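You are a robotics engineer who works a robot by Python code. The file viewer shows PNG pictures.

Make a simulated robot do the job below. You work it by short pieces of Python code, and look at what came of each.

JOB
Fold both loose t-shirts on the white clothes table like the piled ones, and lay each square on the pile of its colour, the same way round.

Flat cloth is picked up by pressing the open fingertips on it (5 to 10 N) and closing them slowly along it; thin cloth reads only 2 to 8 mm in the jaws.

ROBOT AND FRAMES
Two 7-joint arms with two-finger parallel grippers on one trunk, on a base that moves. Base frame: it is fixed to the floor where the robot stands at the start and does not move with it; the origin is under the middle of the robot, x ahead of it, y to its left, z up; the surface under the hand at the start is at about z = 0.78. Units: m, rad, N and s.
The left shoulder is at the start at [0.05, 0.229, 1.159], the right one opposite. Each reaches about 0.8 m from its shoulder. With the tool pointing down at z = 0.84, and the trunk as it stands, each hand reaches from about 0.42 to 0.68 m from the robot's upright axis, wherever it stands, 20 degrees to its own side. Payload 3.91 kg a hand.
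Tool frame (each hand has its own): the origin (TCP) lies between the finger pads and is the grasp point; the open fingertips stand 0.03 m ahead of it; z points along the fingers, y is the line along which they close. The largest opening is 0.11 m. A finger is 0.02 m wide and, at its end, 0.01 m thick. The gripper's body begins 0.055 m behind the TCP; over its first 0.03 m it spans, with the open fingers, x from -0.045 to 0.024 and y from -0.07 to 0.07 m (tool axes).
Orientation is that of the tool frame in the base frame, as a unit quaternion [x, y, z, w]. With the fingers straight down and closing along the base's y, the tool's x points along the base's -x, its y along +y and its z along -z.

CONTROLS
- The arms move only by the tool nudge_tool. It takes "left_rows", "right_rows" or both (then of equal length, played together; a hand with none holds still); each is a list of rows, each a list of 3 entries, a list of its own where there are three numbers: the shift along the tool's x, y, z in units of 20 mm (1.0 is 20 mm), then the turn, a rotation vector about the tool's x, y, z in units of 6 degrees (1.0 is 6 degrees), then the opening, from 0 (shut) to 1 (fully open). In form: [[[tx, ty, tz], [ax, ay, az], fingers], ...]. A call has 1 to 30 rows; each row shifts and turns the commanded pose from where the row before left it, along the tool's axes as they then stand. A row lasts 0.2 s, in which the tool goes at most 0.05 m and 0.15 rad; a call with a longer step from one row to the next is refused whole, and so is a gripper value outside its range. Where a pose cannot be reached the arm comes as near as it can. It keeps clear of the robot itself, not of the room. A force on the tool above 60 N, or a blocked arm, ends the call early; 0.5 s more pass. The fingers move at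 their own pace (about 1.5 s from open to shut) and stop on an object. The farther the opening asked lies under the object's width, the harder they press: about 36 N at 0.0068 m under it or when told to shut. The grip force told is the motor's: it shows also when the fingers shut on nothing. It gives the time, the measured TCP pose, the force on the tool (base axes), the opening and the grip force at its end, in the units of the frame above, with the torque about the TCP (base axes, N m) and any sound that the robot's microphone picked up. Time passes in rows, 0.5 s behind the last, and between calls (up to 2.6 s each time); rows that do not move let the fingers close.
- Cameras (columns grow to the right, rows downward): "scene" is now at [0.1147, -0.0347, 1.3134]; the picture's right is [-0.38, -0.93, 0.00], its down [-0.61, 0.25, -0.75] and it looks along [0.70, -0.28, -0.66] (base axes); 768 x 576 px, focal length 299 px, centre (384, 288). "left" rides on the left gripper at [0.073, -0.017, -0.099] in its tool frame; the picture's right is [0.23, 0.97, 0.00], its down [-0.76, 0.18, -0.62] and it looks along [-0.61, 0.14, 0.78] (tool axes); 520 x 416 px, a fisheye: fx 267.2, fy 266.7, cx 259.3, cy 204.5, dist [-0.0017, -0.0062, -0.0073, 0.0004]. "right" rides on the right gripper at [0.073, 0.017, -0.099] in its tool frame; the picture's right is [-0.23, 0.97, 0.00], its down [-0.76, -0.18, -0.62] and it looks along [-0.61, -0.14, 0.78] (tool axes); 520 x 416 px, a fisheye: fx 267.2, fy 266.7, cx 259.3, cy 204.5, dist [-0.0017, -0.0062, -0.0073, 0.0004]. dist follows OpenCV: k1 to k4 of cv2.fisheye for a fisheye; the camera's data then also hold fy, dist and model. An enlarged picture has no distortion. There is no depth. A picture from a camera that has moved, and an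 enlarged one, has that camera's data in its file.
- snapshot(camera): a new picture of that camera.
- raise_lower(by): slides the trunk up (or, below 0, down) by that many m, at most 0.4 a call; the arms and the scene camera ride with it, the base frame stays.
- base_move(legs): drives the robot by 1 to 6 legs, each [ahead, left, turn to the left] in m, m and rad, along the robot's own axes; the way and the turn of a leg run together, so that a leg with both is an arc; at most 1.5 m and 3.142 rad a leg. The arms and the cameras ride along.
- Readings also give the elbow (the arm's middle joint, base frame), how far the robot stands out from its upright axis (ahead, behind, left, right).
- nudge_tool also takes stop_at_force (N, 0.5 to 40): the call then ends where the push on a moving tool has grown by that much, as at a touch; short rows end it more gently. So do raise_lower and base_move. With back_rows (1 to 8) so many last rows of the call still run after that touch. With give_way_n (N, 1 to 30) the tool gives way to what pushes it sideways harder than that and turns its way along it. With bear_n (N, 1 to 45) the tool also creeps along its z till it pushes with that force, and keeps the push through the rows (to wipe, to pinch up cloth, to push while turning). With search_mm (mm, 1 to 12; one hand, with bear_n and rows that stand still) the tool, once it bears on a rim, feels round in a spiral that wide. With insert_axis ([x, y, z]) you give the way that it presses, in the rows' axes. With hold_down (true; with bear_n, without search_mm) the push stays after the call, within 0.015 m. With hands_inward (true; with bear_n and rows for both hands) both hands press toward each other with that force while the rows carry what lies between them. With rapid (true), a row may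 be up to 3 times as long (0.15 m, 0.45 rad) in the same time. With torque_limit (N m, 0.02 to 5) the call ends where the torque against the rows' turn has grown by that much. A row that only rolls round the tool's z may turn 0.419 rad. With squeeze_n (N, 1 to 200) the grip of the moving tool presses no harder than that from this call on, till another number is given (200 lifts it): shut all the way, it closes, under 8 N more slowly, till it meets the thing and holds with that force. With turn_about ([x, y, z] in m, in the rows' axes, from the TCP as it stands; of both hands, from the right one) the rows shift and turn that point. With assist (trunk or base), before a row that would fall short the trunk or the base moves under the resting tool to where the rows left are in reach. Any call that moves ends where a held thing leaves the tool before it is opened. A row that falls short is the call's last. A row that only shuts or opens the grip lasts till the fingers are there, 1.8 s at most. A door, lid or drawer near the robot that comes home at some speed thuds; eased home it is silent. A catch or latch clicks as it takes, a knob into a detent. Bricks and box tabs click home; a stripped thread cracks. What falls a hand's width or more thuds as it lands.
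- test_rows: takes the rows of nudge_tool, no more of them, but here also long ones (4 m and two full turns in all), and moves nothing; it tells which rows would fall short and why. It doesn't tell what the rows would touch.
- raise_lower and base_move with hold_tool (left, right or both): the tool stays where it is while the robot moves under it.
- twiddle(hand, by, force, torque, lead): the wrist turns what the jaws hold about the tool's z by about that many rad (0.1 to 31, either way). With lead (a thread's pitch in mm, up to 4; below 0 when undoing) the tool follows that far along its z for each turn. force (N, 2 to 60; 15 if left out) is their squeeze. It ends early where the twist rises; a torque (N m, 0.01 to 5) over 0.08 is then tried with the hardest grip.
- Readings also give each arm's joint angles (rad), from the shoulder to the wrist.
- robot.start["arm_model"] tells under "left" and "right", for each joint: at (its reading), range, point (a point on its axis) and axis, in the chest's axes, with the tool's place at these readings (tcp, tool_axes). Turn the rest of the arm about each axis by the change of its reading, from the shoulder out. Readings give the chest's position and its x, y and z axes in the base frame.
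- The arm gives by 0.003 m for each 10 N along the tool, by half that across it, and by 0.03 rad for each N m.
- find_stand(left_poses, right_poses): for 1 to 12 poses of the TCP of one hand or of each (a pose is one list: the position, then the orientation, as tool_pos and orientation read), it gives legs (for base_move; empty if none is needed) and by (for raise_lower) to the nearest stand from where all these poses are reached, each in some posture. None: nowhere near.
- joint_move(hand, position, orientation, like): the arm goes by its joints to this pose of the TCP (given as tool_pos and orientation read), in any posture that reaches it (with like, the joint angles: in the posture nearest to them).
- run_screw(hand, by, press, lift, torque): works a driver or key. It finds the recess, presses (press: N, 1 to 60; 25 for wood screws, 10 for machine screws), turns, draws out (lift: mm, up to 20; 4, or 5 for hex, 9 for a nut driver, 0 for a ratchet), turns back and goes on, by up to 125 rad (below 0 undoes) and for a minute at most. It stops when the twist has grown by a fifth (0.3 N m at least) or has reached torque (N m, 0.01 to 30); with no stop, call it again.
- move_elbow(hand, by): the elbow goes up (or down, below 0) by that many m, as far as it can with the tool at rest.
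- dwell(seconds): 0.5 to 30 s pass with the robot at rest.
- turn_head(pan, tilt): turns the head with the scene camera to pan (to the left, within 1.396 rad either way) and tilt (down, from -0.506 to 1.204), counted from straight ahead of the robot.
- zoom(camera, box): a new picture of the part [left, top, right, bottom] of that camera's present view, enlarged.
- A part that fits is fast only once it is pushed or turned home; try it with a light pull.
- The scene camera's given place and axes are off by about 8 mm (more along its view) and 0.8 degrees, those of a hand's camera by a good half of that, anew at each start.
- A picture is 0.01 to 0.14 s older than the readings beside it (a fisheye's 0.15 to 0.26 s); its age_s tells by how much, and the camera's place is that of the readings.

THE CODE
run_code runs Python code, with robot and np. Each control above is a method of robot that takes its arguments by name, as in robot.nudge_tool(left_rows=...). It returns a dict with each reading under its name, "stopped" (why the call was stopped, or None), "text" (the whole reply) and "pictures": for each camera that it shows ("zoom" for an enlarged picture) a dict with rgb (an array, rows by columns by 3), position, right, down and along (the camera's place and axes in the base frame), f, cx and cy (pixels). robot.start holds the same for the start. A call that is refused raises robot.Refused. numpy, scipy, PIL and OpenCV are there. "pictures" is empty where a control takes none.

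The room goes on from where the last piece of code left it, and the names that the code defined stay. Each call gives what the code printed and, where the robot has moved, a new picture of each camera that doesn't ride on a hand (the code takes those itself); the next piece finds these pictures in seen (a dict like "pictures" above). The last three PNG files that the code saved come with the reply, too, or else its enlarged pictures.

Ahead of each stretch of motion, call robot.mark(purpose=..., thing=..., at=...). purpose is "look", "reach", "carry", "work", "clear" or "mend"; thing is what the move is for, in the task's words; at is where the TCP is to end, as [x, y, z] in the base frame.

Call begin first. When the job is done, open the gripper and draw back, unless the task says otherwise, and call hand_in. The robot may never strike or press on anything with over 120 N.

Request:
begin()

```text
The code runs in /workdir/runs/start0.
time_s: 0.0
left_tool_pos: [0.3465, -0.0699, 1.0462]
left_orientation: [0.002, 1.0, -0.002, 0.003]
left_force: [0.0, 0.0, 0.0]
left_ft_torque: [0.0, 0.0, 0.0]
left_finger_gap: 0.1101
left_grip_force: 0.1
left_joint angles: [1.707, 0.066, -1.457, 1.73, -1.426, 1.667, -1.468]
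left_elbow: [0.3569, 0.2301, 1.2042]
right_tool_pos: [0.3243, -0.4263, 1.0961]
right_orientation: [-0.004, 1.0, 0.001, -0.004]
right_force: [0.0, 0.0, 0.0]
right_ft_torque: [0.0, 0.0, 0.0]
right_finger_gap: 0.1101
right_grip_force: 0.1
right_joint angles: [0.935, 1.541, -0.487, 2.005, -1.384, 1.988, -2.653]
right_elbow: [0.075, -0.5391, 1.1631]
trunk travel left (down, up): [-0.379, 0.124]
robot x, y, heading: [-0.0018, -0.0021, -0.005]
stands out: [0.41, 0.3, 0.3, 0.6]
chest position: [0.0, -0.0, 1.1596]
chest axes: [[1.0, 0.0, 0.0], [0.0, 1.0, 0.0], [0.0, 0.0, 1.0]]
head pan, tilt: [-0.386, 0.717]
at 0 s; pictures: scene
```

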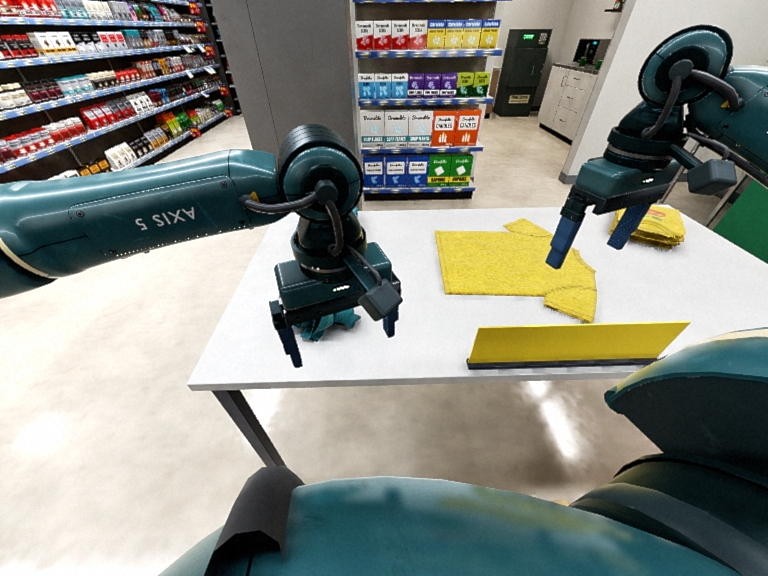

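```python
print(robot.start.keys())
for k,v in robot.start.items():
    if k not in('pictures','text'): print(k,v)
from PIL import Image
def save(p,name): Image.fromarray(p['rgb']).save(name)
l=robot.snapshot(camera='left'); r=robot.snapshot(camera='right')
print(l['text'])
for k,v in l['pictures']['left'].items():
    if k!='rgb': print(k,v)
save(l['pictures']['left'],'l.png'); save(r['pictures']['right'],'r.png')
z=robot.zoom(camera='scene',box=[400,170,720,410]); save(z['pictures']['zoom'],'z.png')
```

```text
dict_keys(['stopped', 'text', 'time_s', 'left_tool_pos', 'left_orientation', 'left_force', 'left_ft_torque', 'left_finger_gap', 'left_grip_force', 'left_joint angles', 'left_elbow', 'right_tool_pos', 'right_orientation', 'right_force', 'right_ft_torque', 'right_finger_gap', 'right_grip_force', 'right_joint angles', 'right_elbow', 'trunk travel left (down, up)', 'robot x, y, heading', 'stands out', 'chest position', 'chest axes', 'head pan, tilt', 'pictures', 'arm_model'])
stopped None
time_s 0.0
left_tool_pos [0.3465, -0.0699, 1.0462]
left_orientation [0.002, 1.0, -0.002, 0.003]
left_force [0.0, 0.0, 0.0]
left_ft_torque [0.0, 0.0, 0.0]
left_finger_gap 0.1101
left_grip_force 0.1
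left_joint angles [1.707, 0.066, -1.457, 1.73, -1.426, 1.667, -1.468]
left_elbow [0.3569, 0.2301, 1.2042]
right_tool_pos [0.3243, -0.4263, 1.0961]
right_orientation [-0.004, 1.0, 0.001, -0.004]
right_force [0.0, 0.0, 0.0]
right_ft_torque [0.0, 0.0, 0.0]
right_finger_gap 0.1101
right_grip_force 0.1
right_joint angles [0.935, 1.541, -0.487, 2.005, -1.384, 1.988, -2.653]
right_elbow [0.075, -0.5391, 1.1631]
trunk travel left (down, up) [-0.379, 0.124]
robot x, y, heading [-0.0018, -0.0021, -0.005]
stands out [0.41, 0.3, 0.3, 0.6]
chest position [0.0, -0.0, 1.1596]
chest axes [[1.0, 0.0, 0.0], [0.0, 1.0, 0.0], [0.0, 0.0, 1.0]]
head pan, tilt [-0.386, 0.717]
arm_model {'left': {'at': [1.70641, 0.0658, -1.457, 1.72875, -1.42524, 1.66609, -1.46852], 'range': [[-1.15192, 2.96706], [-0.40143, 2.56563], [-2.56563, 2.56563], [0.03491, 2.51327], [-2.86234, 2.86234], [-2.00713, 2.00713], [-3.00197, 3.00197]], 'point': [[0.05, 0.1646, 0.0], [0.05, 0.229, 0.0], [0.1419, 0.2351, 0.0126], [0.3575, 0.2295, 0.0443], [0.3669, 0.1327, 0.0568], [0.3451, -0.0691, 0.0769], [0.3455, -0.0693, 0.0219]], 'axis': [[0.0, -1.0, 0.0], [-0.1353, 0.0, 0.9908], [-0.9887, -0.0657, -0.135], [0.1418, -0.1133, -0.9834], [0.1068, 0.9894, -0.0986], [0.9943, -0.1065, 0.0082], [-0.0078, 0.0043, 1.0]], 'slides': [False, False, False, False, False, False, False], 'tcp': [0.3466, -0.0699, -0.1131], 'tool_axes': [[-1.0, 0.0044, -0.0078], [0.0044, 1.0, -0.0043], [0.0078, -0.0043, -1.0]]}, 'right': {'at': [0.93515, 1.5413, -0.48764, 2.00538, -1.38352, 1.9881, -2.6536], 'range': [[-1.15192, 2.96706], [-0.40143, 2.56563], [-2.56563, 2.56563], [0.03491, 2.51327], [-2.86234, 2.86234], [-2.00713, 2.00713], [-3.00197, 3.00197]], 'point': [[0.05, -0.1646, 0.0], [0.05, -0.229, 0.0], [0.0522, -0.322, -0.0016], [0.0754, -0.5386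, 0.0032], [0.1609, -0.515, 0.045], [0.3257, -0.4266, 0.1266], [0.3253, -0.4266, 0.0716]], 'axis': [[0.0, -1.0, 0.0], [-0.5937, 0.0, -0.8047], [0.0237, -0.9996, -0.0175], [-0.4324, -0.026, 0.9013], [0.8076, 0.4333, 0.4], [-0.4744, 0.8803, 0.0044], [-0.0071, 0.0011, -1.0]], 'slides': [False, False, False, False, False, False, False], 'tcp': [0.3243, -0.4264, -0.0634], 'tool_axes': [[-1.0, -0.0063, 0.0071], [-0.0063, 1.0, 0.0012], [-0.0071, 0.0011, -1.0]]}}
taken
position [ 0.2718 -0.0857  1.1446]
right [-0.2232  0.9747 -0.0058]
down [0.7567 0.177  0.6294]
along [ 0.6145  0.1361 -0.7771]
f 267.2
cx 259.3
cy 204.5
fy 266.7
dist [-0.0017 -0.0062 -0.0073  0.0004]
model fisheye
age_s 0.208
at 0 s; pictures: l.png, r.png, z.png
```

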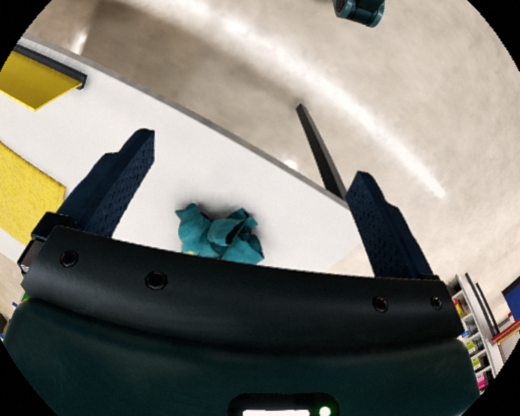

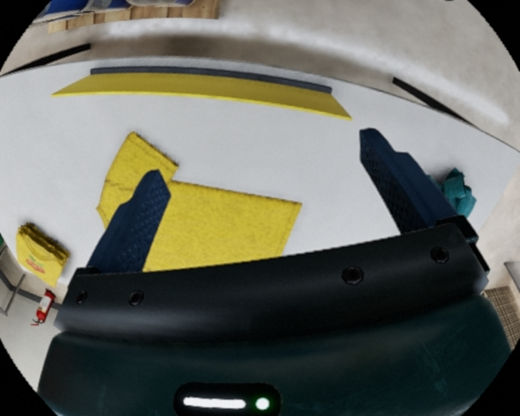

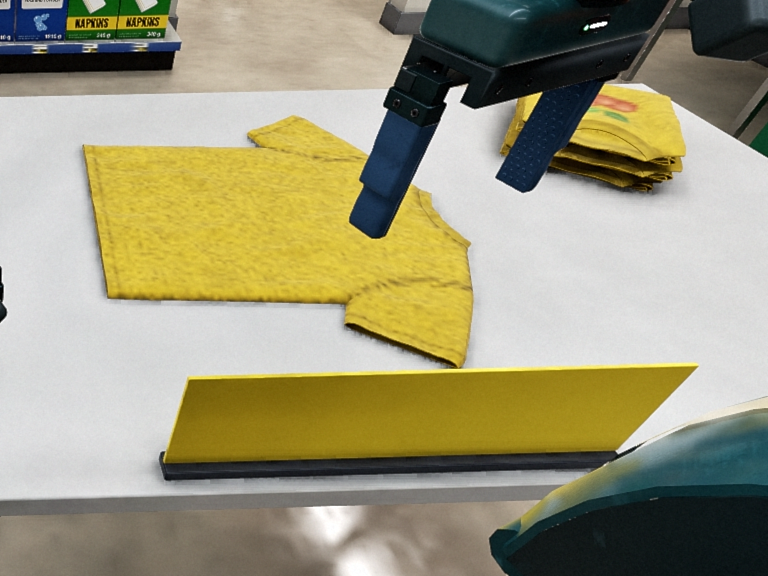

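```python
z=robot.zoom(camera='scene',box=[590,180,718,276]); save(z['pictures']['zoom'],'z1.png')
z=robot.zoom(camera='scene',box=[230,190,450,355]); save(z['pictures']['zoom'],'z2.png')
z=robot.zoom(camera='right',box=[0,195,110,305]); save(z['pictures']['zoom'],'z3.png')
for k,v in robot.start['pictures']['scene'].items():
    if k!='rgb': print(k,v)
```

```text
position [ 0.1147 -0.0347  1.3134]
right [-0.3763 -0.9265  0.    ]
down [-0.6086  0.2472 -0.754 ]
along [ 0.6986 -0.2837 -0.6569]
f 298.9
cx 384.0
cy 288.0
age_s 0.044
at 0 s; pictures: z1.png, z2.png, z3.png
```

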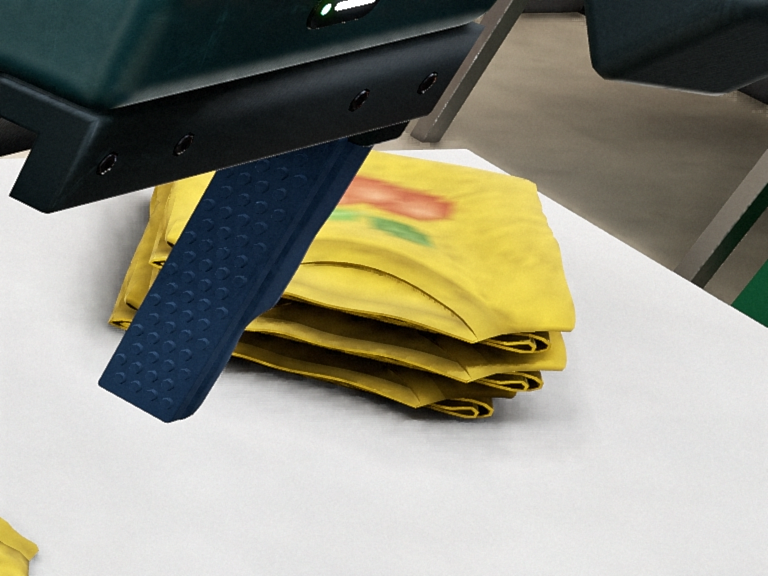

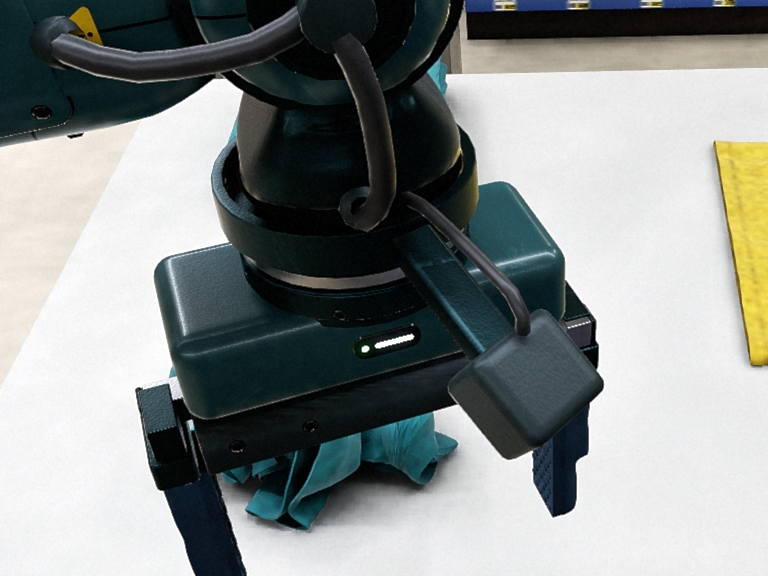

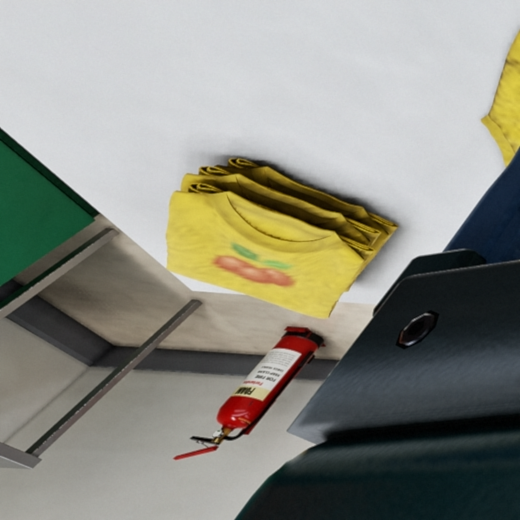

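```python
import cv2, json
from scipy.spatial.transform import Rotation as Rot
np.set_printoptions(precision=4,suppress=True,linewidth=150)
def ray(p,u,v):
    if p.get('model')=='fisheye':
        K=np.array([[p['f'],0,p['cx']],[0,p['fy'],p['cy']],[0,0,1.]])
        x,y=cv2.fisheye.undistortPoints(np.array([[[u,v]]],float),K,np.array(p['dist'],float))[0,0]
    else:
        x=(u-p['cx'])/p['f']; y=(v-p['cy'])/p.get('fy',p['f'])
    return np.array(p['right'])*x+np.array(p['down'])*y+np.array(p['along'])
def hit(p,u,v,z=0.78):
    d=ray(p,u,v); o=np.array(p['position']); return o+d*(z-o[2])/d[2]
def proj(p,X):
    X=np.atleast_2d(X)-np.array(p['position'])
    c=X@np.array([p['right'],p['down'],p['along']]).T
    if p.get('model')=='fisheye':
        r=np.hypot(c[:,0],c[:,1]); th=np.arctan2(r,c[:,2]); k=p['dist']
        td=th*(1+k[0]*th**2+k[1]*th**4+k[2]*th**6+k[3]*th**8)
        s=td/np.maximum(r,1e-9)
        out=np.c_[p['f']*c[:,0]*s+p['cx'],p['fy']*c[:,1]*s+p['cy']]
        out[th>1.5]=-1e4
        return out
    out=np.c_[p['f']*c[:,0]/c[:,2]+p['cx'],p.get('fy',p['f'])*c[:,1]/c[:,2]+p['cy']]
    out[c[:,2]<=0]=-1e4
    return out
S0=robot.start['pictures']['scene']
for n,(u,v) in dict(tNL=(188,385),tFL=(274,213),tFR=(668,205),tN2=(630,373),hemF=(435,231),hemN=(445,294),sleeveN1=(544,305),sleeveN2=(593,323),armpitN=(545,296),neckN=(596,272),neckF=(579,250),sleeveF1=(503,226),sleeveF2=(523,218),signL=(468,369),signR=(657,364),pile1=(640,245),pile2=(672,249),teal=(325,325)).items():
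    print(n,hit(S0,u,v))
L0=l['pictures']['left'];R0=r['pictures']['right']
print(hit(R0,302,204),hit(R0,133,131),hit(R0,179,166))
```

```text
tNL [0.5571 0.2044 0.78  ]
tFL [ 1.2435 -0.0401  0.78  ]
tFR [ 0.7226 -1.5039  0.78  ]
tN2 [ 0.2468 -0.6321  0.78  ]
hemF [ 0.8948 -0.543   0.78  ]
hemN [ 0.5985 -0.406   0.78  ]
sleeveN1 [ 0.4673 -0.6183  0.78  ]
sleeveN2 [ 0.3754 -0.6808  0.78  ]
armpitN [ 0.4925 -0.6461  0.78  ]
neckN [ 0.5164 -0.8601  0.78  ]
neckF [ 0.619 -0.909  0.78 ]
sleeveF1 [ 0.8341 -0.7848  0.78  ]
sleeveF2 [ 0.8545 -0.8925  0.78  ]
signL [ 0.3797 -0.3302  0.78  ]
signR [ 0.2405 -0.7054  0.78  ]
pile1 [ 0.5659 -1.117   0.78  ]
pile2 [ 0.5114 -1.189   0.78  ]
teal [ 0.6106 -0.0846  0.78  ]
[ 0.5882 -0.4006  0.78  ] [ 0.3582 -0.6665  0.78  ] [ 0.4497 -0.6084  0.78  ]
at 0 s; pictures: none, as the robot has not moved
```

```python
TH=np.radians(-20.4)
EA=np.array([np.cos(TH),np.sin(TH),0]); EB=np.array([-np.sin(TH),np.cos(TH),0]); EZ=np.array([0,0,1.])
def W(a,b,z=0.78): return EA*a+EB*b+EZ*z
def T(X): X=np.array(X); return np.stack([X@EA,X@EB,X@EZ],-1)
for n,(u,v) in dict(shelfL=(362,199),shelfR=(472,198),pillar=(558,181),pillar2=(575,185),gond=(130,168),gond2=(232,116),green=(768,262)).items():
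    print(n,T(hit(S0,u,v,0)))
print('wheel',hit(L0,360,22,0.05),hit(L0,335,10,0.05),hit(L0,385,10,0.05))
print('legNL',T(hit(L0,301,105,0)))
print('pallet',T(hit(R0,218,18,0.0)),T(hit(R0,50,30,0.0)),hit(R0,218,18,0.0),hit(R0,50,30,0.0))
print('legs',T(hit(R0,88,47,0)),T(hit(R0,395,80,0)))
z=robot.zoom(camera='left',box=[280,0,440,128]); save(z['pictures']['zoom'],'z1.png')
z=robot.zoom(camera='right',box=[0,0,260,208]); save(z['pictures']['zoom'],'z2.png')
z=robot.zoom(camera='scene',box=[0,0,768,576]); save(z['pictures']['zoom'],'z3.png')
```

```text
shelfL [3.0094 0.1452 0.    ]
shelfR [ 2.9996 -0.9781 -0.    ]
pillar [ 3.4165 -2.0672  0.    ]
pillar2 [ 3.2981 -2.2016 -0.    ]
gond [3.9856 3.0451 0.    ]
gond2 [6.8725 2.8029 0.    ]
green [ 1.8356 -2.8984  0.    ]
wheel [0.1438 0.2853 0.05  ] [0.1331 0.1741 0.05  ] [0.0461 0.3715 0.05  ]
legNL [0.4875 0.3602 0.    ]
pallet [ 0.354  -0.4751  0.    ] [ 0.3276 -1.3842  0.    ] [ 0.1662 -0.5687  0.    ] [-0.1754 -1.4115  0.    ]
legs [ 0.4659 -1.1164  0.    ] [0.4794 0.3652 0.    ]
at 0 s; pictures: z1.png, z2.png, z3.png
```

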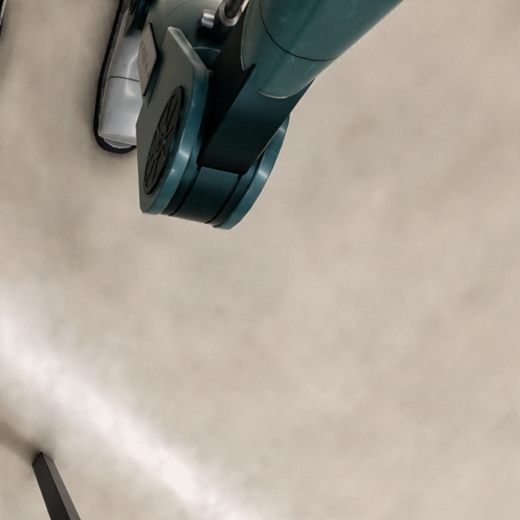

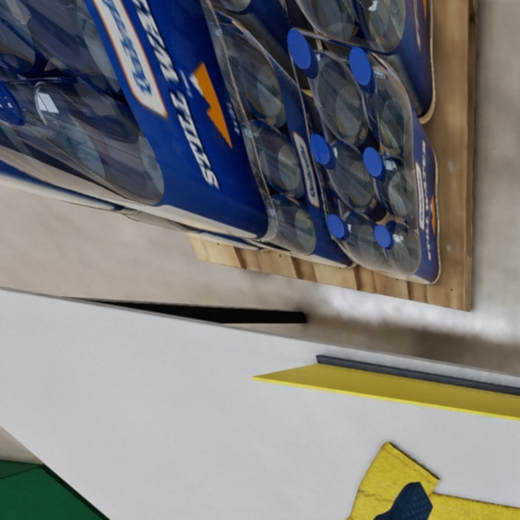

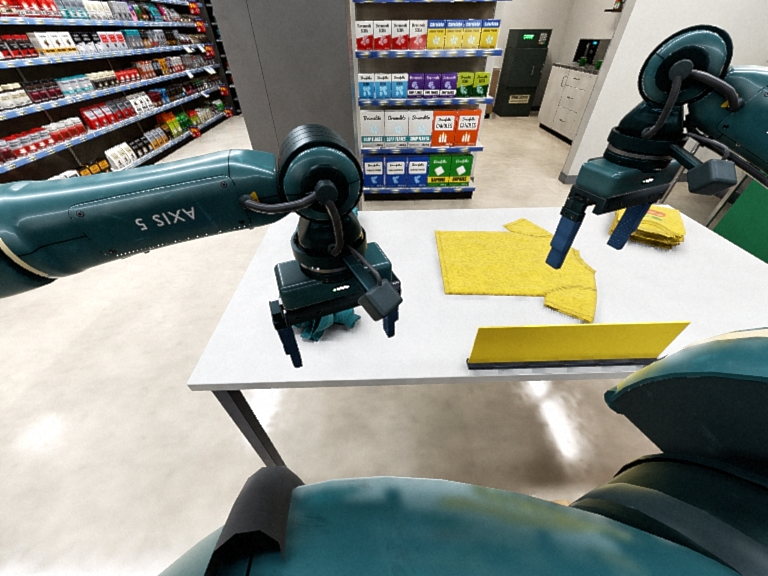

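```python
from scipy.spatial.transform import Slerp
ST=dict(robot.start)
def upd(r):
    for k,v in r.items():
        if k not in('pictures','text'): ST[k]=v
    return r
def pose(h): return np.array(ST[h+'_tool_pos'],float),Rot.from_quat(ST[h+'_orientation'])
def rows_from(p0,R0,poses,grips):
    rows=[];p,R=p0,R0
    for (q,Q),g in zip(poses,grips):
        rows.append([(R.inv().apply(q-p)/0.02).tolist(),((R.inv()*Q).as_rotvec()/np.radians(6)).tolist(),float(np.clip(g,0,1))])
        p,R=q,Q
    return rows
def line(p0,R0,p1,R1,n,ease=True):
    s=np.arange(1,n+1)/n
    if ease: s=0.5*s+0.5*(1-np.cos(np.pi*s))/2
    sl=Slerp([0,1],Rot.concatenate([R0,R1]))
    return [(p0+(p1-p0)*t,sl(min(t,1))) for t in s]
def nrows(p0,R0,p1,R1,v=0.035,w=0.11):
    return int(max(1,np.ceil(np.linalg.norm(p1-p0)/v),np.ceil((R0.inv()*R1).magnitude()/w)))
def brief(r=None):
    s=ST
    if r is not None and r.get('stopped'): print('STOPPED',r['stopped'])
    for h in('left','right'):
        print(h,'T',T(s[h+'_tool_pos']),'F',s[h+'_force'],'gap',s[h+'_finger_gap'],'grip',s[h+'_grip_force'],'q',s[h+'_joint angles'],'elb',T(s[h+'_elbow']))
    x,y,hd=s['robot x, y, heading']
    print('t',s['time_s'],'base',T([x,y,0])[:2],'hd',round(np.degrees(hd-TH),1),'chest z',s['chest position'][2],'out',s['stands out'],'head',s['head pan, tilt'])
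DOWN=Rot.from_quat([0,1,0,0])
p0,Q0=pose('left'); p1=np.array([0.325,0.426,1.096])
n=nrows(p0,Q0,p1,DOWN); rows=rows_from(p0,Q0,line(p0,Q0,p1,DOWN,n),[1]*n)
print(robot.test_rows(left_rows=rows)['text'])
robot.mark(purpose='look',thing='piles of t-shirts and the way round the table',at=p1.tolist())
r=upd(robot.nudge_tool(left_rows=rows)); print(r['text'])
S1=robot.snapshot(camera='scene')['pictures']['scene']
z=robot.zoom(camera='scene',box=[270,170,398,266]); Z1a=z['pictures']['zoom']; save(Z1a,'z1.png')
z=robot.zoom(camera='scene',box=[255,265,383,361]); Z1b=z['pictures']['zoom']; save(Z1b,'z2.png')
L1=robot.snapshot(camera='left')['pictures']['left']; save(L1,'l.png')
```

```text
every row is in reach
time_s: 3.5
left_tool_pos: [0.3243, 0.4266, 1.0961]
left_orientation: [0.002, 1.0, 0.0, 0.001]
left_force: [-0.1, 0.1, 0.1]
left_ft_torque: [-0.01, -0.02, 0.0]
left_finger_gap: 0.1101
left_grip_force: 0.0
left_joint angles: [1.623, 1.56, -1.187, 2.011, -1.377, 1.96, -2.656]
left_elbow: [0.0712, 0.539, 1.1679]
right_tool_pos: [0.3243, -0.4264, 1.0961]
right_orientation: [-0.004, 1.0, 0.001, -0.004]
right_force: [0.0, -0.1, -0.1]
right_ft_torque: [0.01, 0.0, 0.0]
right_finger_gap: 0.1101
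right_grip_force: 0.1
right_joint angles: [0.934, 1.543, -0.489, 2.005, -1.384, 1.986, -2.655]
right_elbow: [0.075, -0.5391, 1.1631]
left joints allow a turn about the tool's z of: [0.349, -5.585]
trunk travel left (down, up): [-0.379, 0.124]
robot x, y, heading: [-0.0018, -0.0021, -0.005]
stands out: [0.37, 0.3, 0.6, 0.6]
chest position: [0.0, -0.0001, 1.1598]
chest axes: [[1.0, 0.0, 0.0], [0.0, 1.0, 0.0001], [0.0, -0.0001, 1.0]]
head pan, tilt: [-0.386, 0.717]
at 4 s; pictures: scene, z1.png, z2.png, l.png
```

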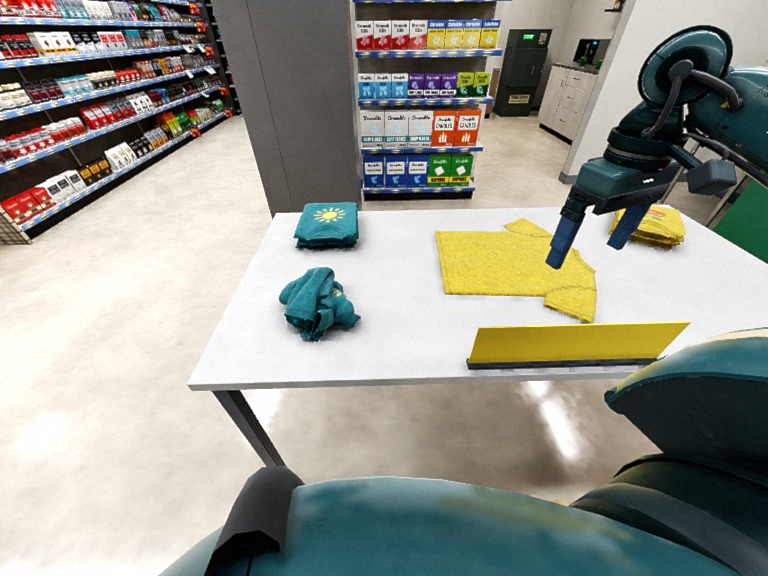

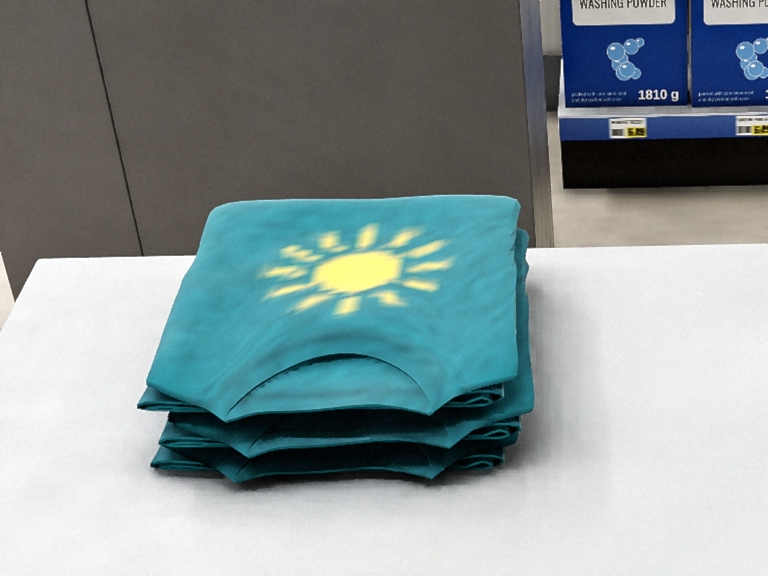

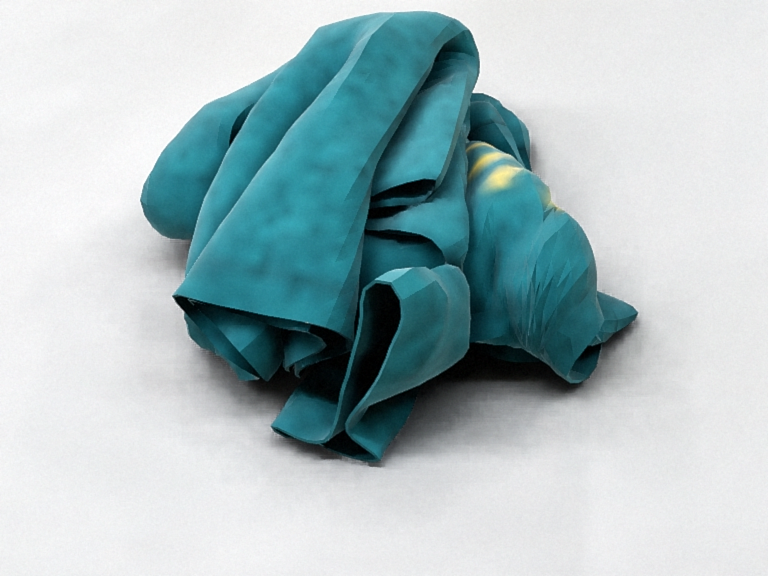

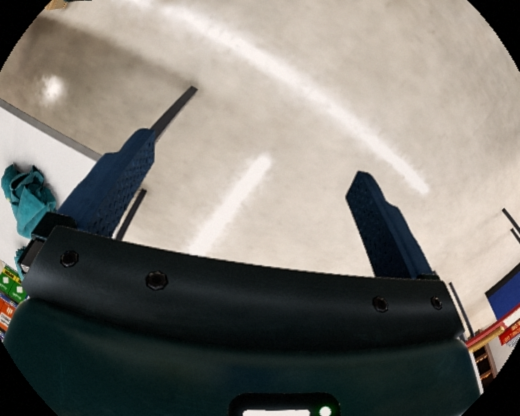

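```python
from PIL import ImageDraw
def topview(p,a0,a1,b0,b1,z=0.78,res=0.001,name=None,grid=0.05,far=False,marks=None):
    # near view: up=+a,left=+b ; far view: up=-a,left=-b
    na=int(round((a1-a0)/res)); nb=int(round((b1-b0)/res))
    if far: A=a0+(np.arange(na)+.5)*res; B=b0+(np.arange(nb)+.5)*res
    else: A=a1-(np.arange(na)+.5)*res; B=b1-(np.arange(nb)+.5)*res
    AA,BB=np.meshgrid(A,B,indexing='ij')
    X=AA[...,None]*EA+BB[...,None]*EB+z*EZ
    uv=proj(p,X.reshape(-1,3)).reshape(na,nb,2).astype(np.float32)-0.0
    im=cv2.remap(p['rgb'],uv[...,0]-0.5,uv[...,1]-0.5,cv2.INTER_CUBIC)
    if name:
        I=Image.fromarray(im); d=ImageDraw.Draw(I,'RGBA')
        def px(a,b): return (((b-b0)/res,(a-a0)/res) if far else ((b1-b)/res,(a1-a)/res))
        if grid:
            for a in np.arange(np.ceil(a0/grid-1e-6)*grid,a1,grid):
                y=px(a,0)[1]; d.line([(0,y),(nb,y)],fill=(255,0,0,60)); d.text((2,y+1),'%.2f'%a,fill=(200,0,0,255))
            for b in np.arange(np.ceil(b0/grid-1e-6)*grid,b1,grid):
                x=px(0,b)[0]; d.line([(x,0),(x,na)],fill=(255,0,0,60)); d.text((x+2,2),'%.2f'%b,fill=(200,0,0,255))
        for m in (marks or []):
            x,y=px(m[0],m[1]); d.ellipse([x-4,y-4,x+4,y+4],outline=(255,0,255,255),width=2)
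        I.save(name)
    return im
topview(S1,0.4,1.25,-1.25,0.45,res=0.0015,name='t1.png',grid=0.1)
for zz in(0.83,0.84,0.85):
    print(zz,[T(hit(Z1a,u,v,zz))[:2] for u,v in [(147,383),(517,376),(518,199),(212,206),(226,420),(431,414)]])
print('bottom',[T(hit(Z1a,u,v,0.783))[:2] for u,v in [(151,467),(503,463),(238,484),(433,479)]])
topview(Z1a,0.88,1.25,0.0,0.35,z=0.84,res=0.0005,name='t2.png')
```

```text
0.83 [array([0.9393, 0.2615]), array([0.9405, 0.07  ]), array([1.1493, 0.0778]), array([1.1453, 0.2625]), array([0.902 , 0.2147]), array([0.9046, 0.112 ])]
0.84 [array([0.9223, 0.2563]), array([0.9236, 0.0687]), array([1.128 , 0.0764]), array([1.124 , 0.2573]), array([0.8859, 0.2105]), array([0.8884, 0.1098])]
0.85 [array([0.9054, 0.251 ]), array([0.9066, 0.0674]), array([1.1067, 0.0749]), array([1.1028, 0.252 ]), array([0.8697, 0.2062]), array([0.8722, 0.1077])]
bottom [array([0.9323, 0.2672]), array([0.9305, 0.08  ]), array([0.9147, 0.2184]), array([0.9163, 0.1162])]
at 4 s; pictures: t1.png, t2.png
```

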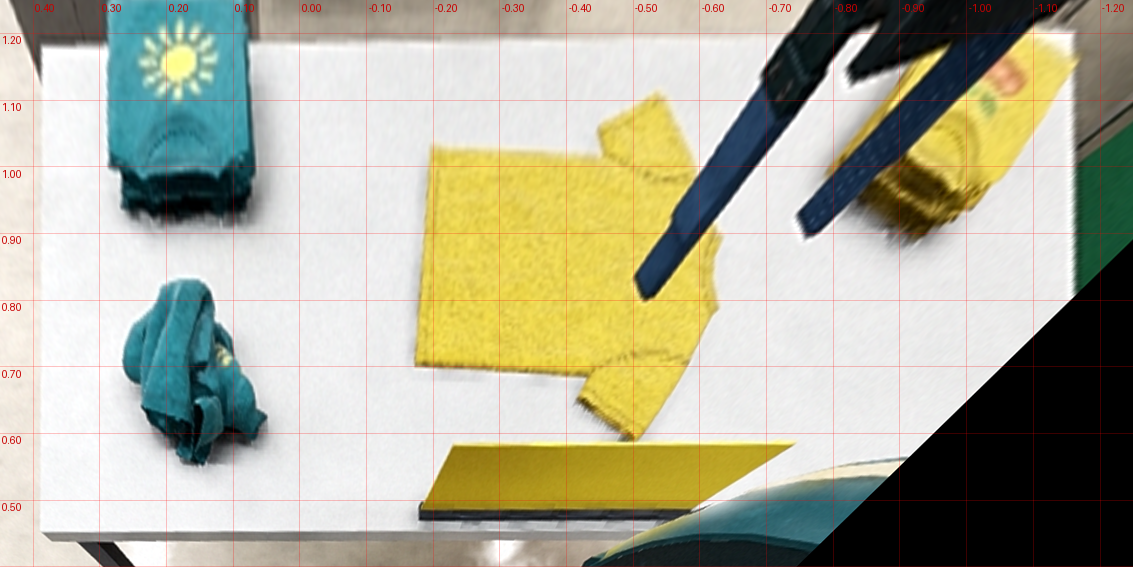

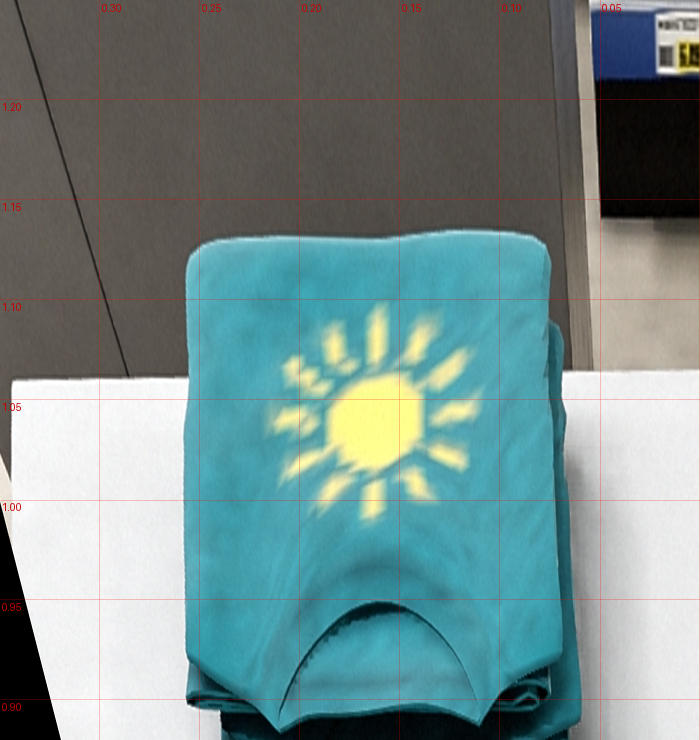

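```python
robot.mark(purpose='look',thing='way round the clothes table',at=ST['left_tool_pos'])
r=upd(robot.turn_head(pan=0.0,tilt=0.8)); brief(r)
S2=robot.snapshot(camera='scene')['pictures']['scene']
for uv in [(505,210),(495,300),(450,280),(515,100),(420,10)]:
    print(uv,T(hit(L1,*uv,0)))
```

```text
left T [0.1556 0.5125 1.0961] F [0.0, 0.0, 0.0] gap 0.1101 grip 0.0 q [1.623, 1.559, -1.189, 2.012, -1.377, 1.96, -2.653] elb [-0.1204  0.5301  1.1679]
right T [ 0.4526 -0.2865  1.0961] F [0.1, 0.0, 0.0] gap 0.1101 grip 0.0 q [0.934, 1.543, -0.489, 2.005, -1.384, 1.986, -2.655] elb [ 0.2582 -0.4791  1.1631]
t 4.8 base [-0.001  -0.0026] hd 20.1 chest z 1.1598 out [0.37, 0.3, 0.6, 0.6] head [0.0, 0.799]
(505, 210) [-0.2146  2.7906  0.    ]
(495, 300) [0.4744 5.0639 0.    ]
(450, 280) [0.6485 3.169  0.    ]
(515, 100) [-0.7152  1.8883  0.    ]
(420, 10) [-0.4691  0.9849  0.    ]
at 5 s; pictures: scene
```

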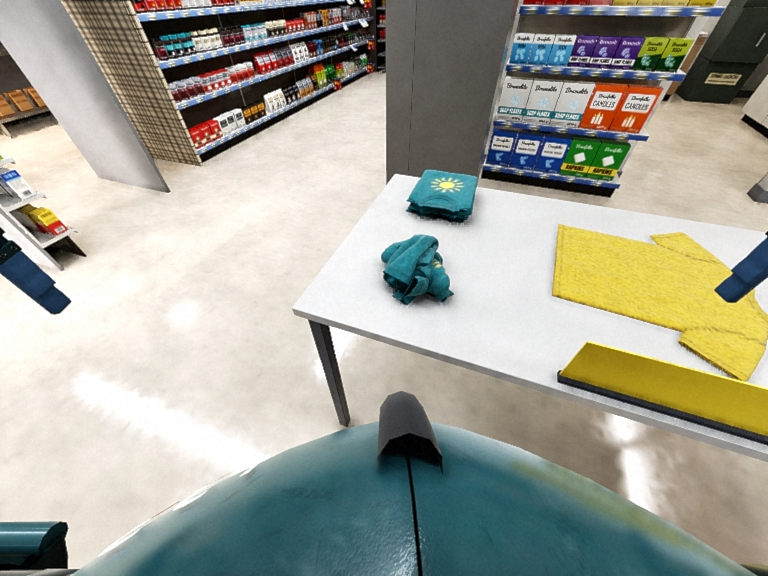

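```python
def basepose():
    x,y,hd=ST['robot x, y, heading']; t=T([x,y,0]); return np.array([t[0],t[1],hd-TH])
def leg(P,Q):
    d=np.array(Q[:2])-np.array(P[:2]); th=(Q[2]-P[2]+np.pi)%(2*np.pi)-np.pi
    c,s=np.cos(P[2]),np.sin(P[2]); dl=np.array([c*d[0]+s*d[1],-s*d[0]+c*d[1]])
    if abs(th)<1e-6: return [dl[0],dl[1],0.]
    V=np.array([[np.sin(th),-(1-np.cos(th))],[1-np.cos(th),np.sin(th)]])/th
    u=np.linalg.solve(V,dl); return [float(u[0]),float(u[1]),float(th)]
def legs_to(pts):
    P=basepose(); out=[]
    for Q in pts:
        Q=[Q[0],Q[1],np.radians(Q[2])]; out.append(leg(P,Q)); P=Q
    return out
print('pillar bound',T(hit(S2,387,186,0)), 'rack',T(hit(S2,85,257,0)),T(hit(S2,62,270,0)),T(hit(S2,170,192,0)))
lg=legs_to([(0.2,0.8,-20)]); print(lg)
robot.mark(purpose='reach',thing='yellow t-shirt, from the far side of the table',at=W(1.02,-0.2,0.81).tolist())
r=upd(robot.base_move(legs=lg)); print(r['text']); brief(r)
S3=robot.snapshot(camera='scene')['pictures']['scene']
```

```text
pillar bound [2.5241 0.9113 0.    ] rack [0.8664 2.4852 0.    ] [0.7239 2.4939 0.    ] [1.7487 2.6748 0.    ]
[[0.20593017778484968, 0.8190211439104436, -0.7001130178057089]]
time_s: 12.2
left_tool_pos: [0.9764, 0.8164, 1.0957]
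left_orientation: [0.334, 0.943, 0.001, 0.001]
left_force: [0.0, 0.1, 0.0]
left_ft_torque: [0.0, -0.01, -0.01]
left_finger_gap: 0.1101
left_grip_force: 0.0
left_joint angles: [1.623, 1.559, -1.189, 2.012, -1.377, 1.96, -2.653]
left_elbow: [0.85, 1.0629, 1.1682]
right_tool_pos: [0.4413, 0.1527, 1.0962]
right_orientation: [0.33, 0.944, 0.001, -0.003]
right_force: [0.1, -0.2, 0.1]
right_ft_torque: [0.02, 0.0, -0.01]
right_finger_gap: 0.1101
right_grip_force: 0.1
right_joint angles: [0.934, 1.543, -0.489, 2.005, -1.384, 1.986, -2.653]
right_elbow: [0.1761, 0.2211, 1.163]
trunk travel left (down, up): [-0.38, 0.123]
robot x, y, heading: [0.4574, 0.6871, -0.675]
stands out: [0.37, 0.3, 0.6, 0.6]
chest position: [0.4562, 0.6884, 1.1595]
chest axes: [[0.7788, -0.6273, -0.0002], [0.6273, 0.7788, -0.0004], [0.0004, 0.0002, 1.0]]
head pan, tilt: [0.0, 0.799]
left T [0.6306 1.1055 1.0957] F [0.0, 0.1, 0.0] gap 0.1101 grip 0.0 q [1.623, 1.559, -1.189, 2.012, -1.377, 1.96, -2.653] elb [0.4262 1.2925 1.1682]
right T [0.3604 0.2969 1.0962] F [0.1, -0.2, 0.1] gap 0.1101 grip 0.1 q [0.934, 1.543, -0.489, 2.005, -1.384, 1.986, -2.653] elb [0.088  0.2686 1.163 ]
t 12.2 base [0.1892 0.8034] hd -18.3 chest z 1.1595 out [0.37, 0.3, 0.6, 0.6] head [0.0, 0.799]
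at 12 s; pictures: scene
```

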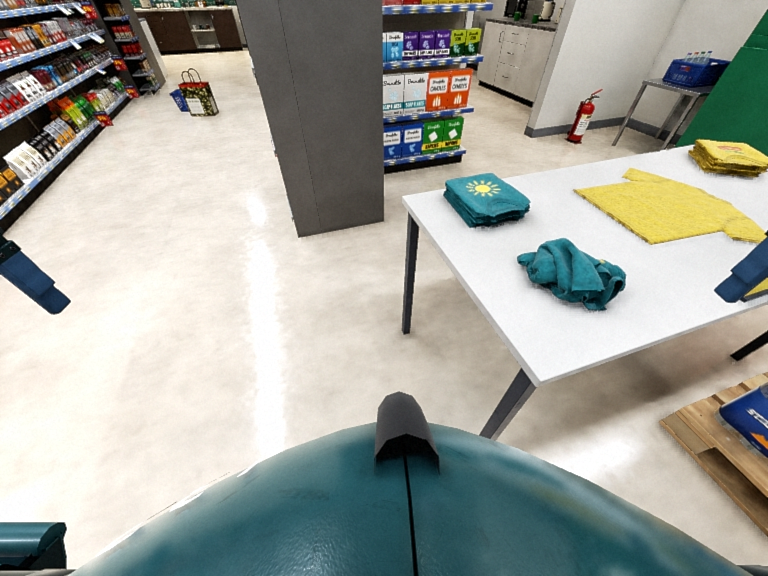

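```python
print('pillar',T(hit(S3,299,237,0)),T(hit(S3,384,221,0)),'shelf',T(hit(S3,384,172,0)),T(hit(S3,462,162,0)))
print('table',T(hit(S3,402,197)),T(hit(S3,537,381)),'leg',T(hit(S3,405,334,0)))
def tri(obs):
    A=np.zeros((3,3));b=np.zeros(3)
    for p,u,v in obs:
        d=ray(p,u,v);d/=np.linalg.norm(d);M=np.eye(3)-np.outer(d,d);A+=M;b+=M@np.array(p['position'])
    X=np.linalg.solve(A,b)
    return X,[np.round(proj(p,X)[0]-[u,v],1) for p,u,v in obs]
X,e=tri([(S3,402,197),(S1,275,213),(S2,395,174)]);print(T(X),e)
X,e=tri([(S3,537,381),(S1,188,385),(S2,292,309)]);print(T(X),e)
z=robot.zoom(camera='scene',box=[505,220,633,316]); Z3a=z['pictures']['zoom']; save(Z3a,'z1.png')
z=robot.zoom(camera='scene',box=[425,155,553,251]); Z3b=z['pictures']['zoom']; save(Z3b,'z2.png')
z=robot.zoom(camera='scene',box=[560,110,768,266]); Z3c=z['pictures']['zoom']; save(Z3c,'z3.png')
```

```text
pillar [2.1907 0.7912 0.    ] [2.1927 0.1365 0.    ] shelf [ 3.003  -0.1331  0.    ] [ 2.9687 -0.9699  0.    ]
table [1.1834 0.4065 0.78  ] [0.4609 0.4091 0.78  ] leg [1.1449 0.3678 0.    ]
[1.1996 0.4    0.7712] [array([-0. , -0.2]), array([-0.2, -0.2]), array([0.1, 0.5])]
[0.4627 0.4004 0.7651] [array([0.3, 1.5]), array([-1.4, -1. ]), array([1.5, 0.2])]
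at 12 s; pictures: z1.png, z2.png, z3.png
```

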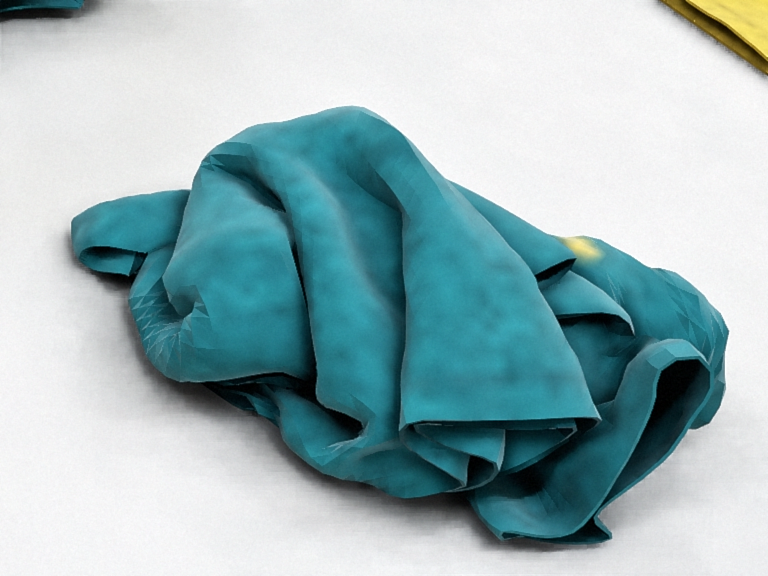

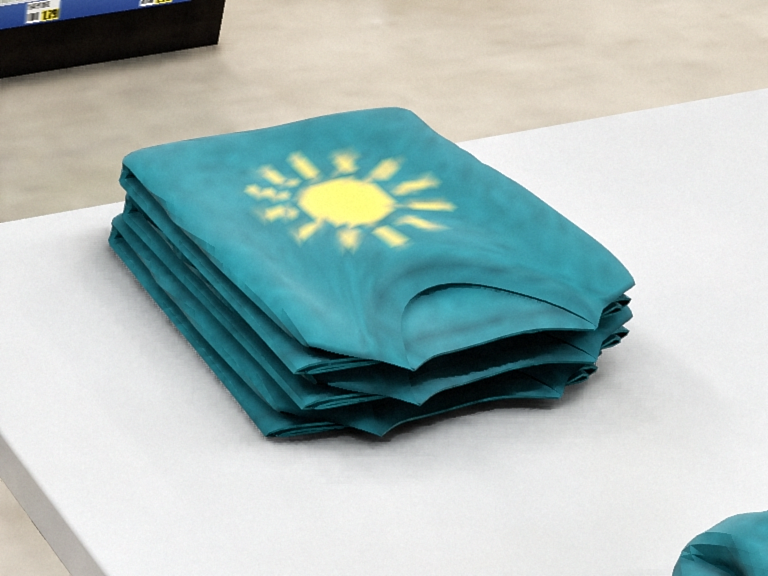

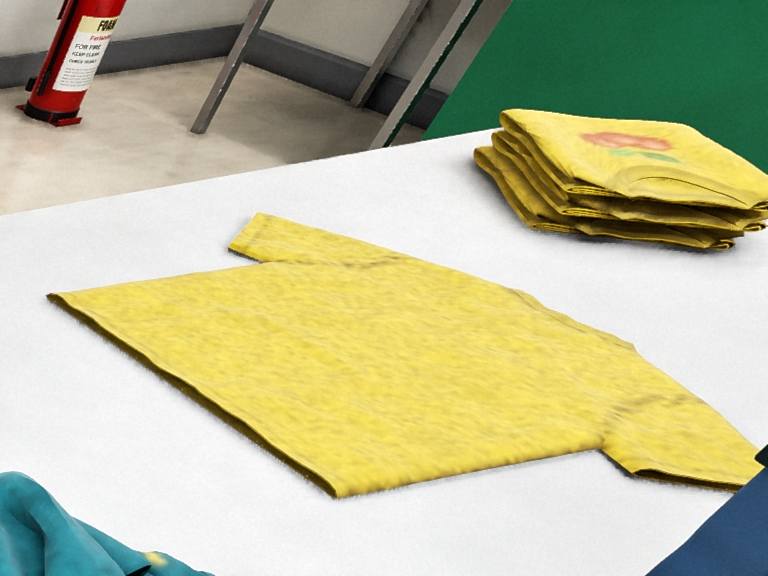

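```python
lg=legs_to([(0.85,1.02,-95),(1.5,0.86,-168),(1.68,0.35,-180),(1.60,-0.40,-180)]); print(lg)
r=upd(robot.base_move(legs=lg)); brief(r)
S4=robot.snapshot(camera='scene')['pictures']['scene']
```

```text
[[0.19691009304170196, 0.7238759234425112, -1.3391099568014564], [-0.33293665354496416, 0.6349221022757575, -1.2740903539558606], [-0.1259344697267426, 0.526983932961885, -0.2094395102393194], [np.float64(0.07999999999999995), np.float64(0.75), 0.0]]
left T [ 1.2869 -0.8138  1.0961] F [-0.3, -0.1, -0.3] gap 0.1101 grip 0.2 q [1.623, 1.559, -1.189, 2.012, -1.377, 1.96, -2.653] elb [ 1.5411 -0.9248  1.1679]
right T [1.2799 0.0388 1.0954] F [0.1, 0.1, 0.0] gap 0.1101 grip 0.1 q [0.934, 1.543, -0.489, 2.005, -1.384, 1.986, -2.653] elb [1.5285 0.1532 1.1629]
t 35.6 base [ 1.6092 -0.3837] hd 180.6 chest z 1.1596 out [0.37, 0.3, 0.6, 0.6] head [0.0, 0.799]
at 36 s; pictures: scene
```

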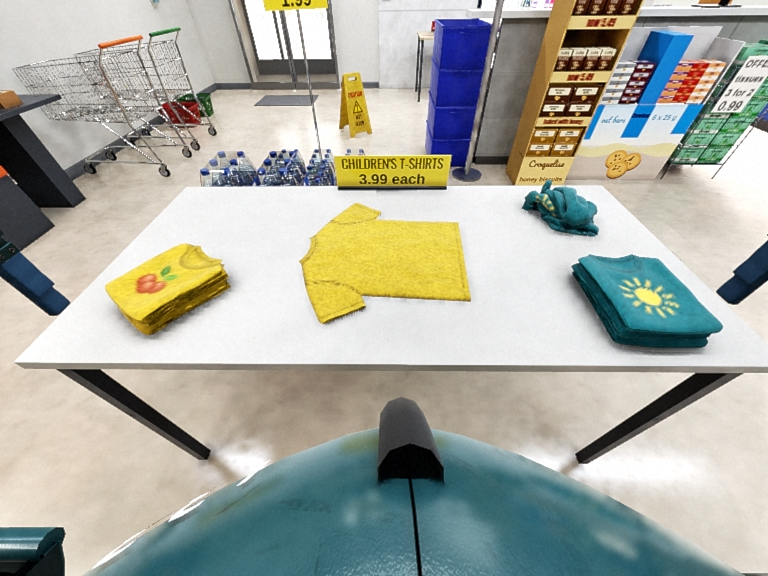

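```python
z=robot.zoom(camera='scene',box=[285,190,485,340]); Z4a=z['pictures']['zoom']; save(Z4a,'z1.png')
z=robot.zoom(camera='scene',box=[100,235,240,340]); Z4b=z['pictures']['zoom']; save(Z4b,'z2.png')
topview(S4,0.4,1.25,-1.25,0.45,res=0.0015,name='t1.png',grid=0.1,far=True)
print(S4['position'],T(S4['position']))
```

```text
[ 1.2627 -0.8812  1.3061] [ 1.4907 -0.3858  1.3061]
at 36 s; pictures: z1.png, z2.png, t1.png
```

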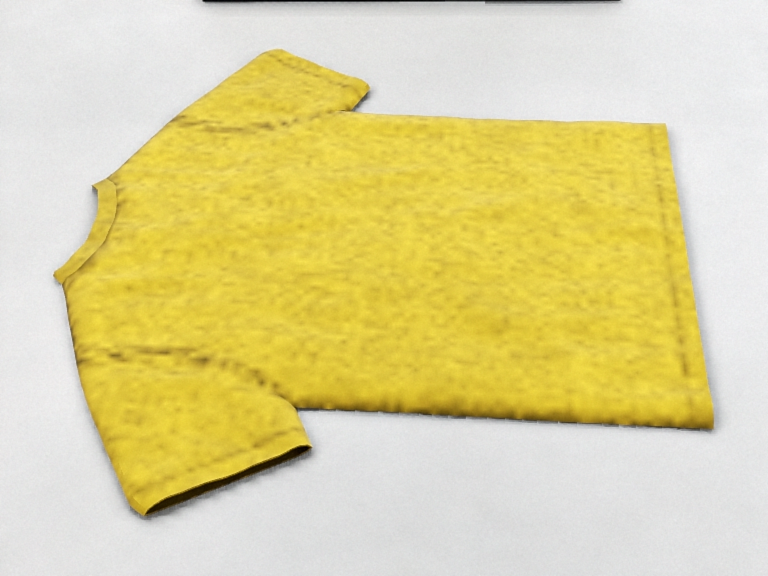

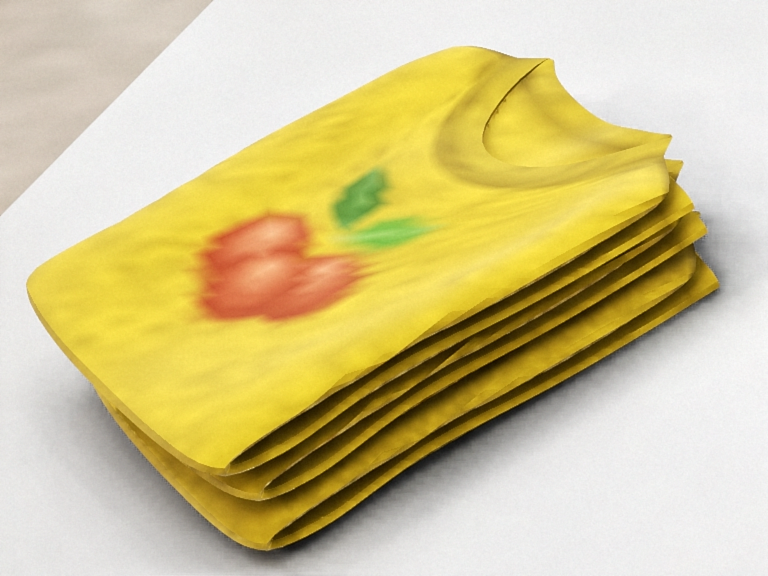

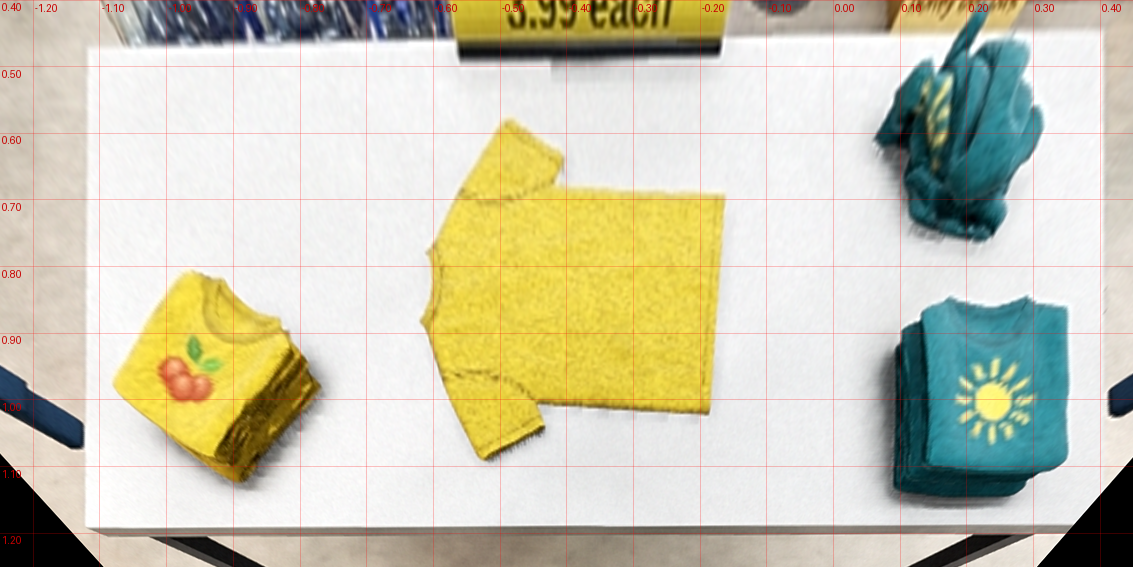

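```python
from scipy.optimize import least_squares
# finer table corners from zooms
zs={}
for n,(u,v) in dict(FR=(16,363),NR=(187,186),NL=(603,185)).items():
    u0=min(max(u-32,0),768-64)
    zs[n]=robot.zoom(camera='scene',box=[u0,v-24,u0+64,v+24])['pictures']['zoom']
Image.fromarray(np.hstack([cv2.resize(zs[n]['rgb'],(384,288)) for n in zs])).save('c.png')
def crop(p,u,v,s=24,k=6): 
    im=np.pad(p['rgb'],((s,s),(s,s),(0,0)))[v:v+2*s,u:u+2*s]; return cv2.resize(im,None,fx=k,fy=k,interpolation=cv2.INTER_CUBIC)
Image.fromarray(np.vstack([np.hstack([crop(S1,188,385),crop(S1,275,213),crop(S1,668,205),crop(S2,292,309)]),np.hstack([crop(S2,395,174),crop(S3,402,197),crop(S3,537,381),crop(S4,16,363)])])).save('c2.png')
AM=robot.start['arm_model']
def fk(h,q,pts=False):
    m=AM[h]; Rm=np.eye(3); t=np.zeros(3); P=[]
    for i in range(7):
        ax=np.array(m['axis'][i]); pt=np.array(m['point'][i]); P.append(Rm@pt+t)
        Ri=Rot.from_rotvec(ax/np.linalg.norm(ax)*(q[i]-m['at'][i])).as_matrix()
        t=Rm@(pt-Ri@pt)+t; Rm=Rm@Ri
    p=Rm@np.array(m['tcp'])+t; R=Rm@np.array(m['tool_axes']).T
    return (p,R,P) if pts else (p,R)
def chest(): return np.array(ST['chest position']),np.array(ST['chest axes']).T
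for h in('left','right'):
    p,R=fk(h,ST[h+'_joint angles']); c,C=chest(); print(c+C@p,ST[h+'_tool_pos'],Rot.from_matrix(C@R).as_quat(),ST[h+'_orientation'])
X,e=tri([(S1,272,466),(S2,400,391)]);print('nub',X,e)
```

```text
[ 0.9229 -1.2112  1.0959] [0.9225, -1.2113, 1.0961] [ 0.9848 -0.1739 -0.0008  0.0009] [0.985, -0.174, -0.001, 0.001]
[ 1.2133 -0.4094  1.0955] [1.2131, -0.4098, 1.0954] [ 0.9853 -0.1708  0.0037  0.0013] [0.986, -0.169, 0.003, 0.002]
nub [ 0.1775 -0.0076  1.1731] [array([-1.7, -4.9]), array([0.7, 4.7])]
at 36 s; pictures: c.png, c2.png
```

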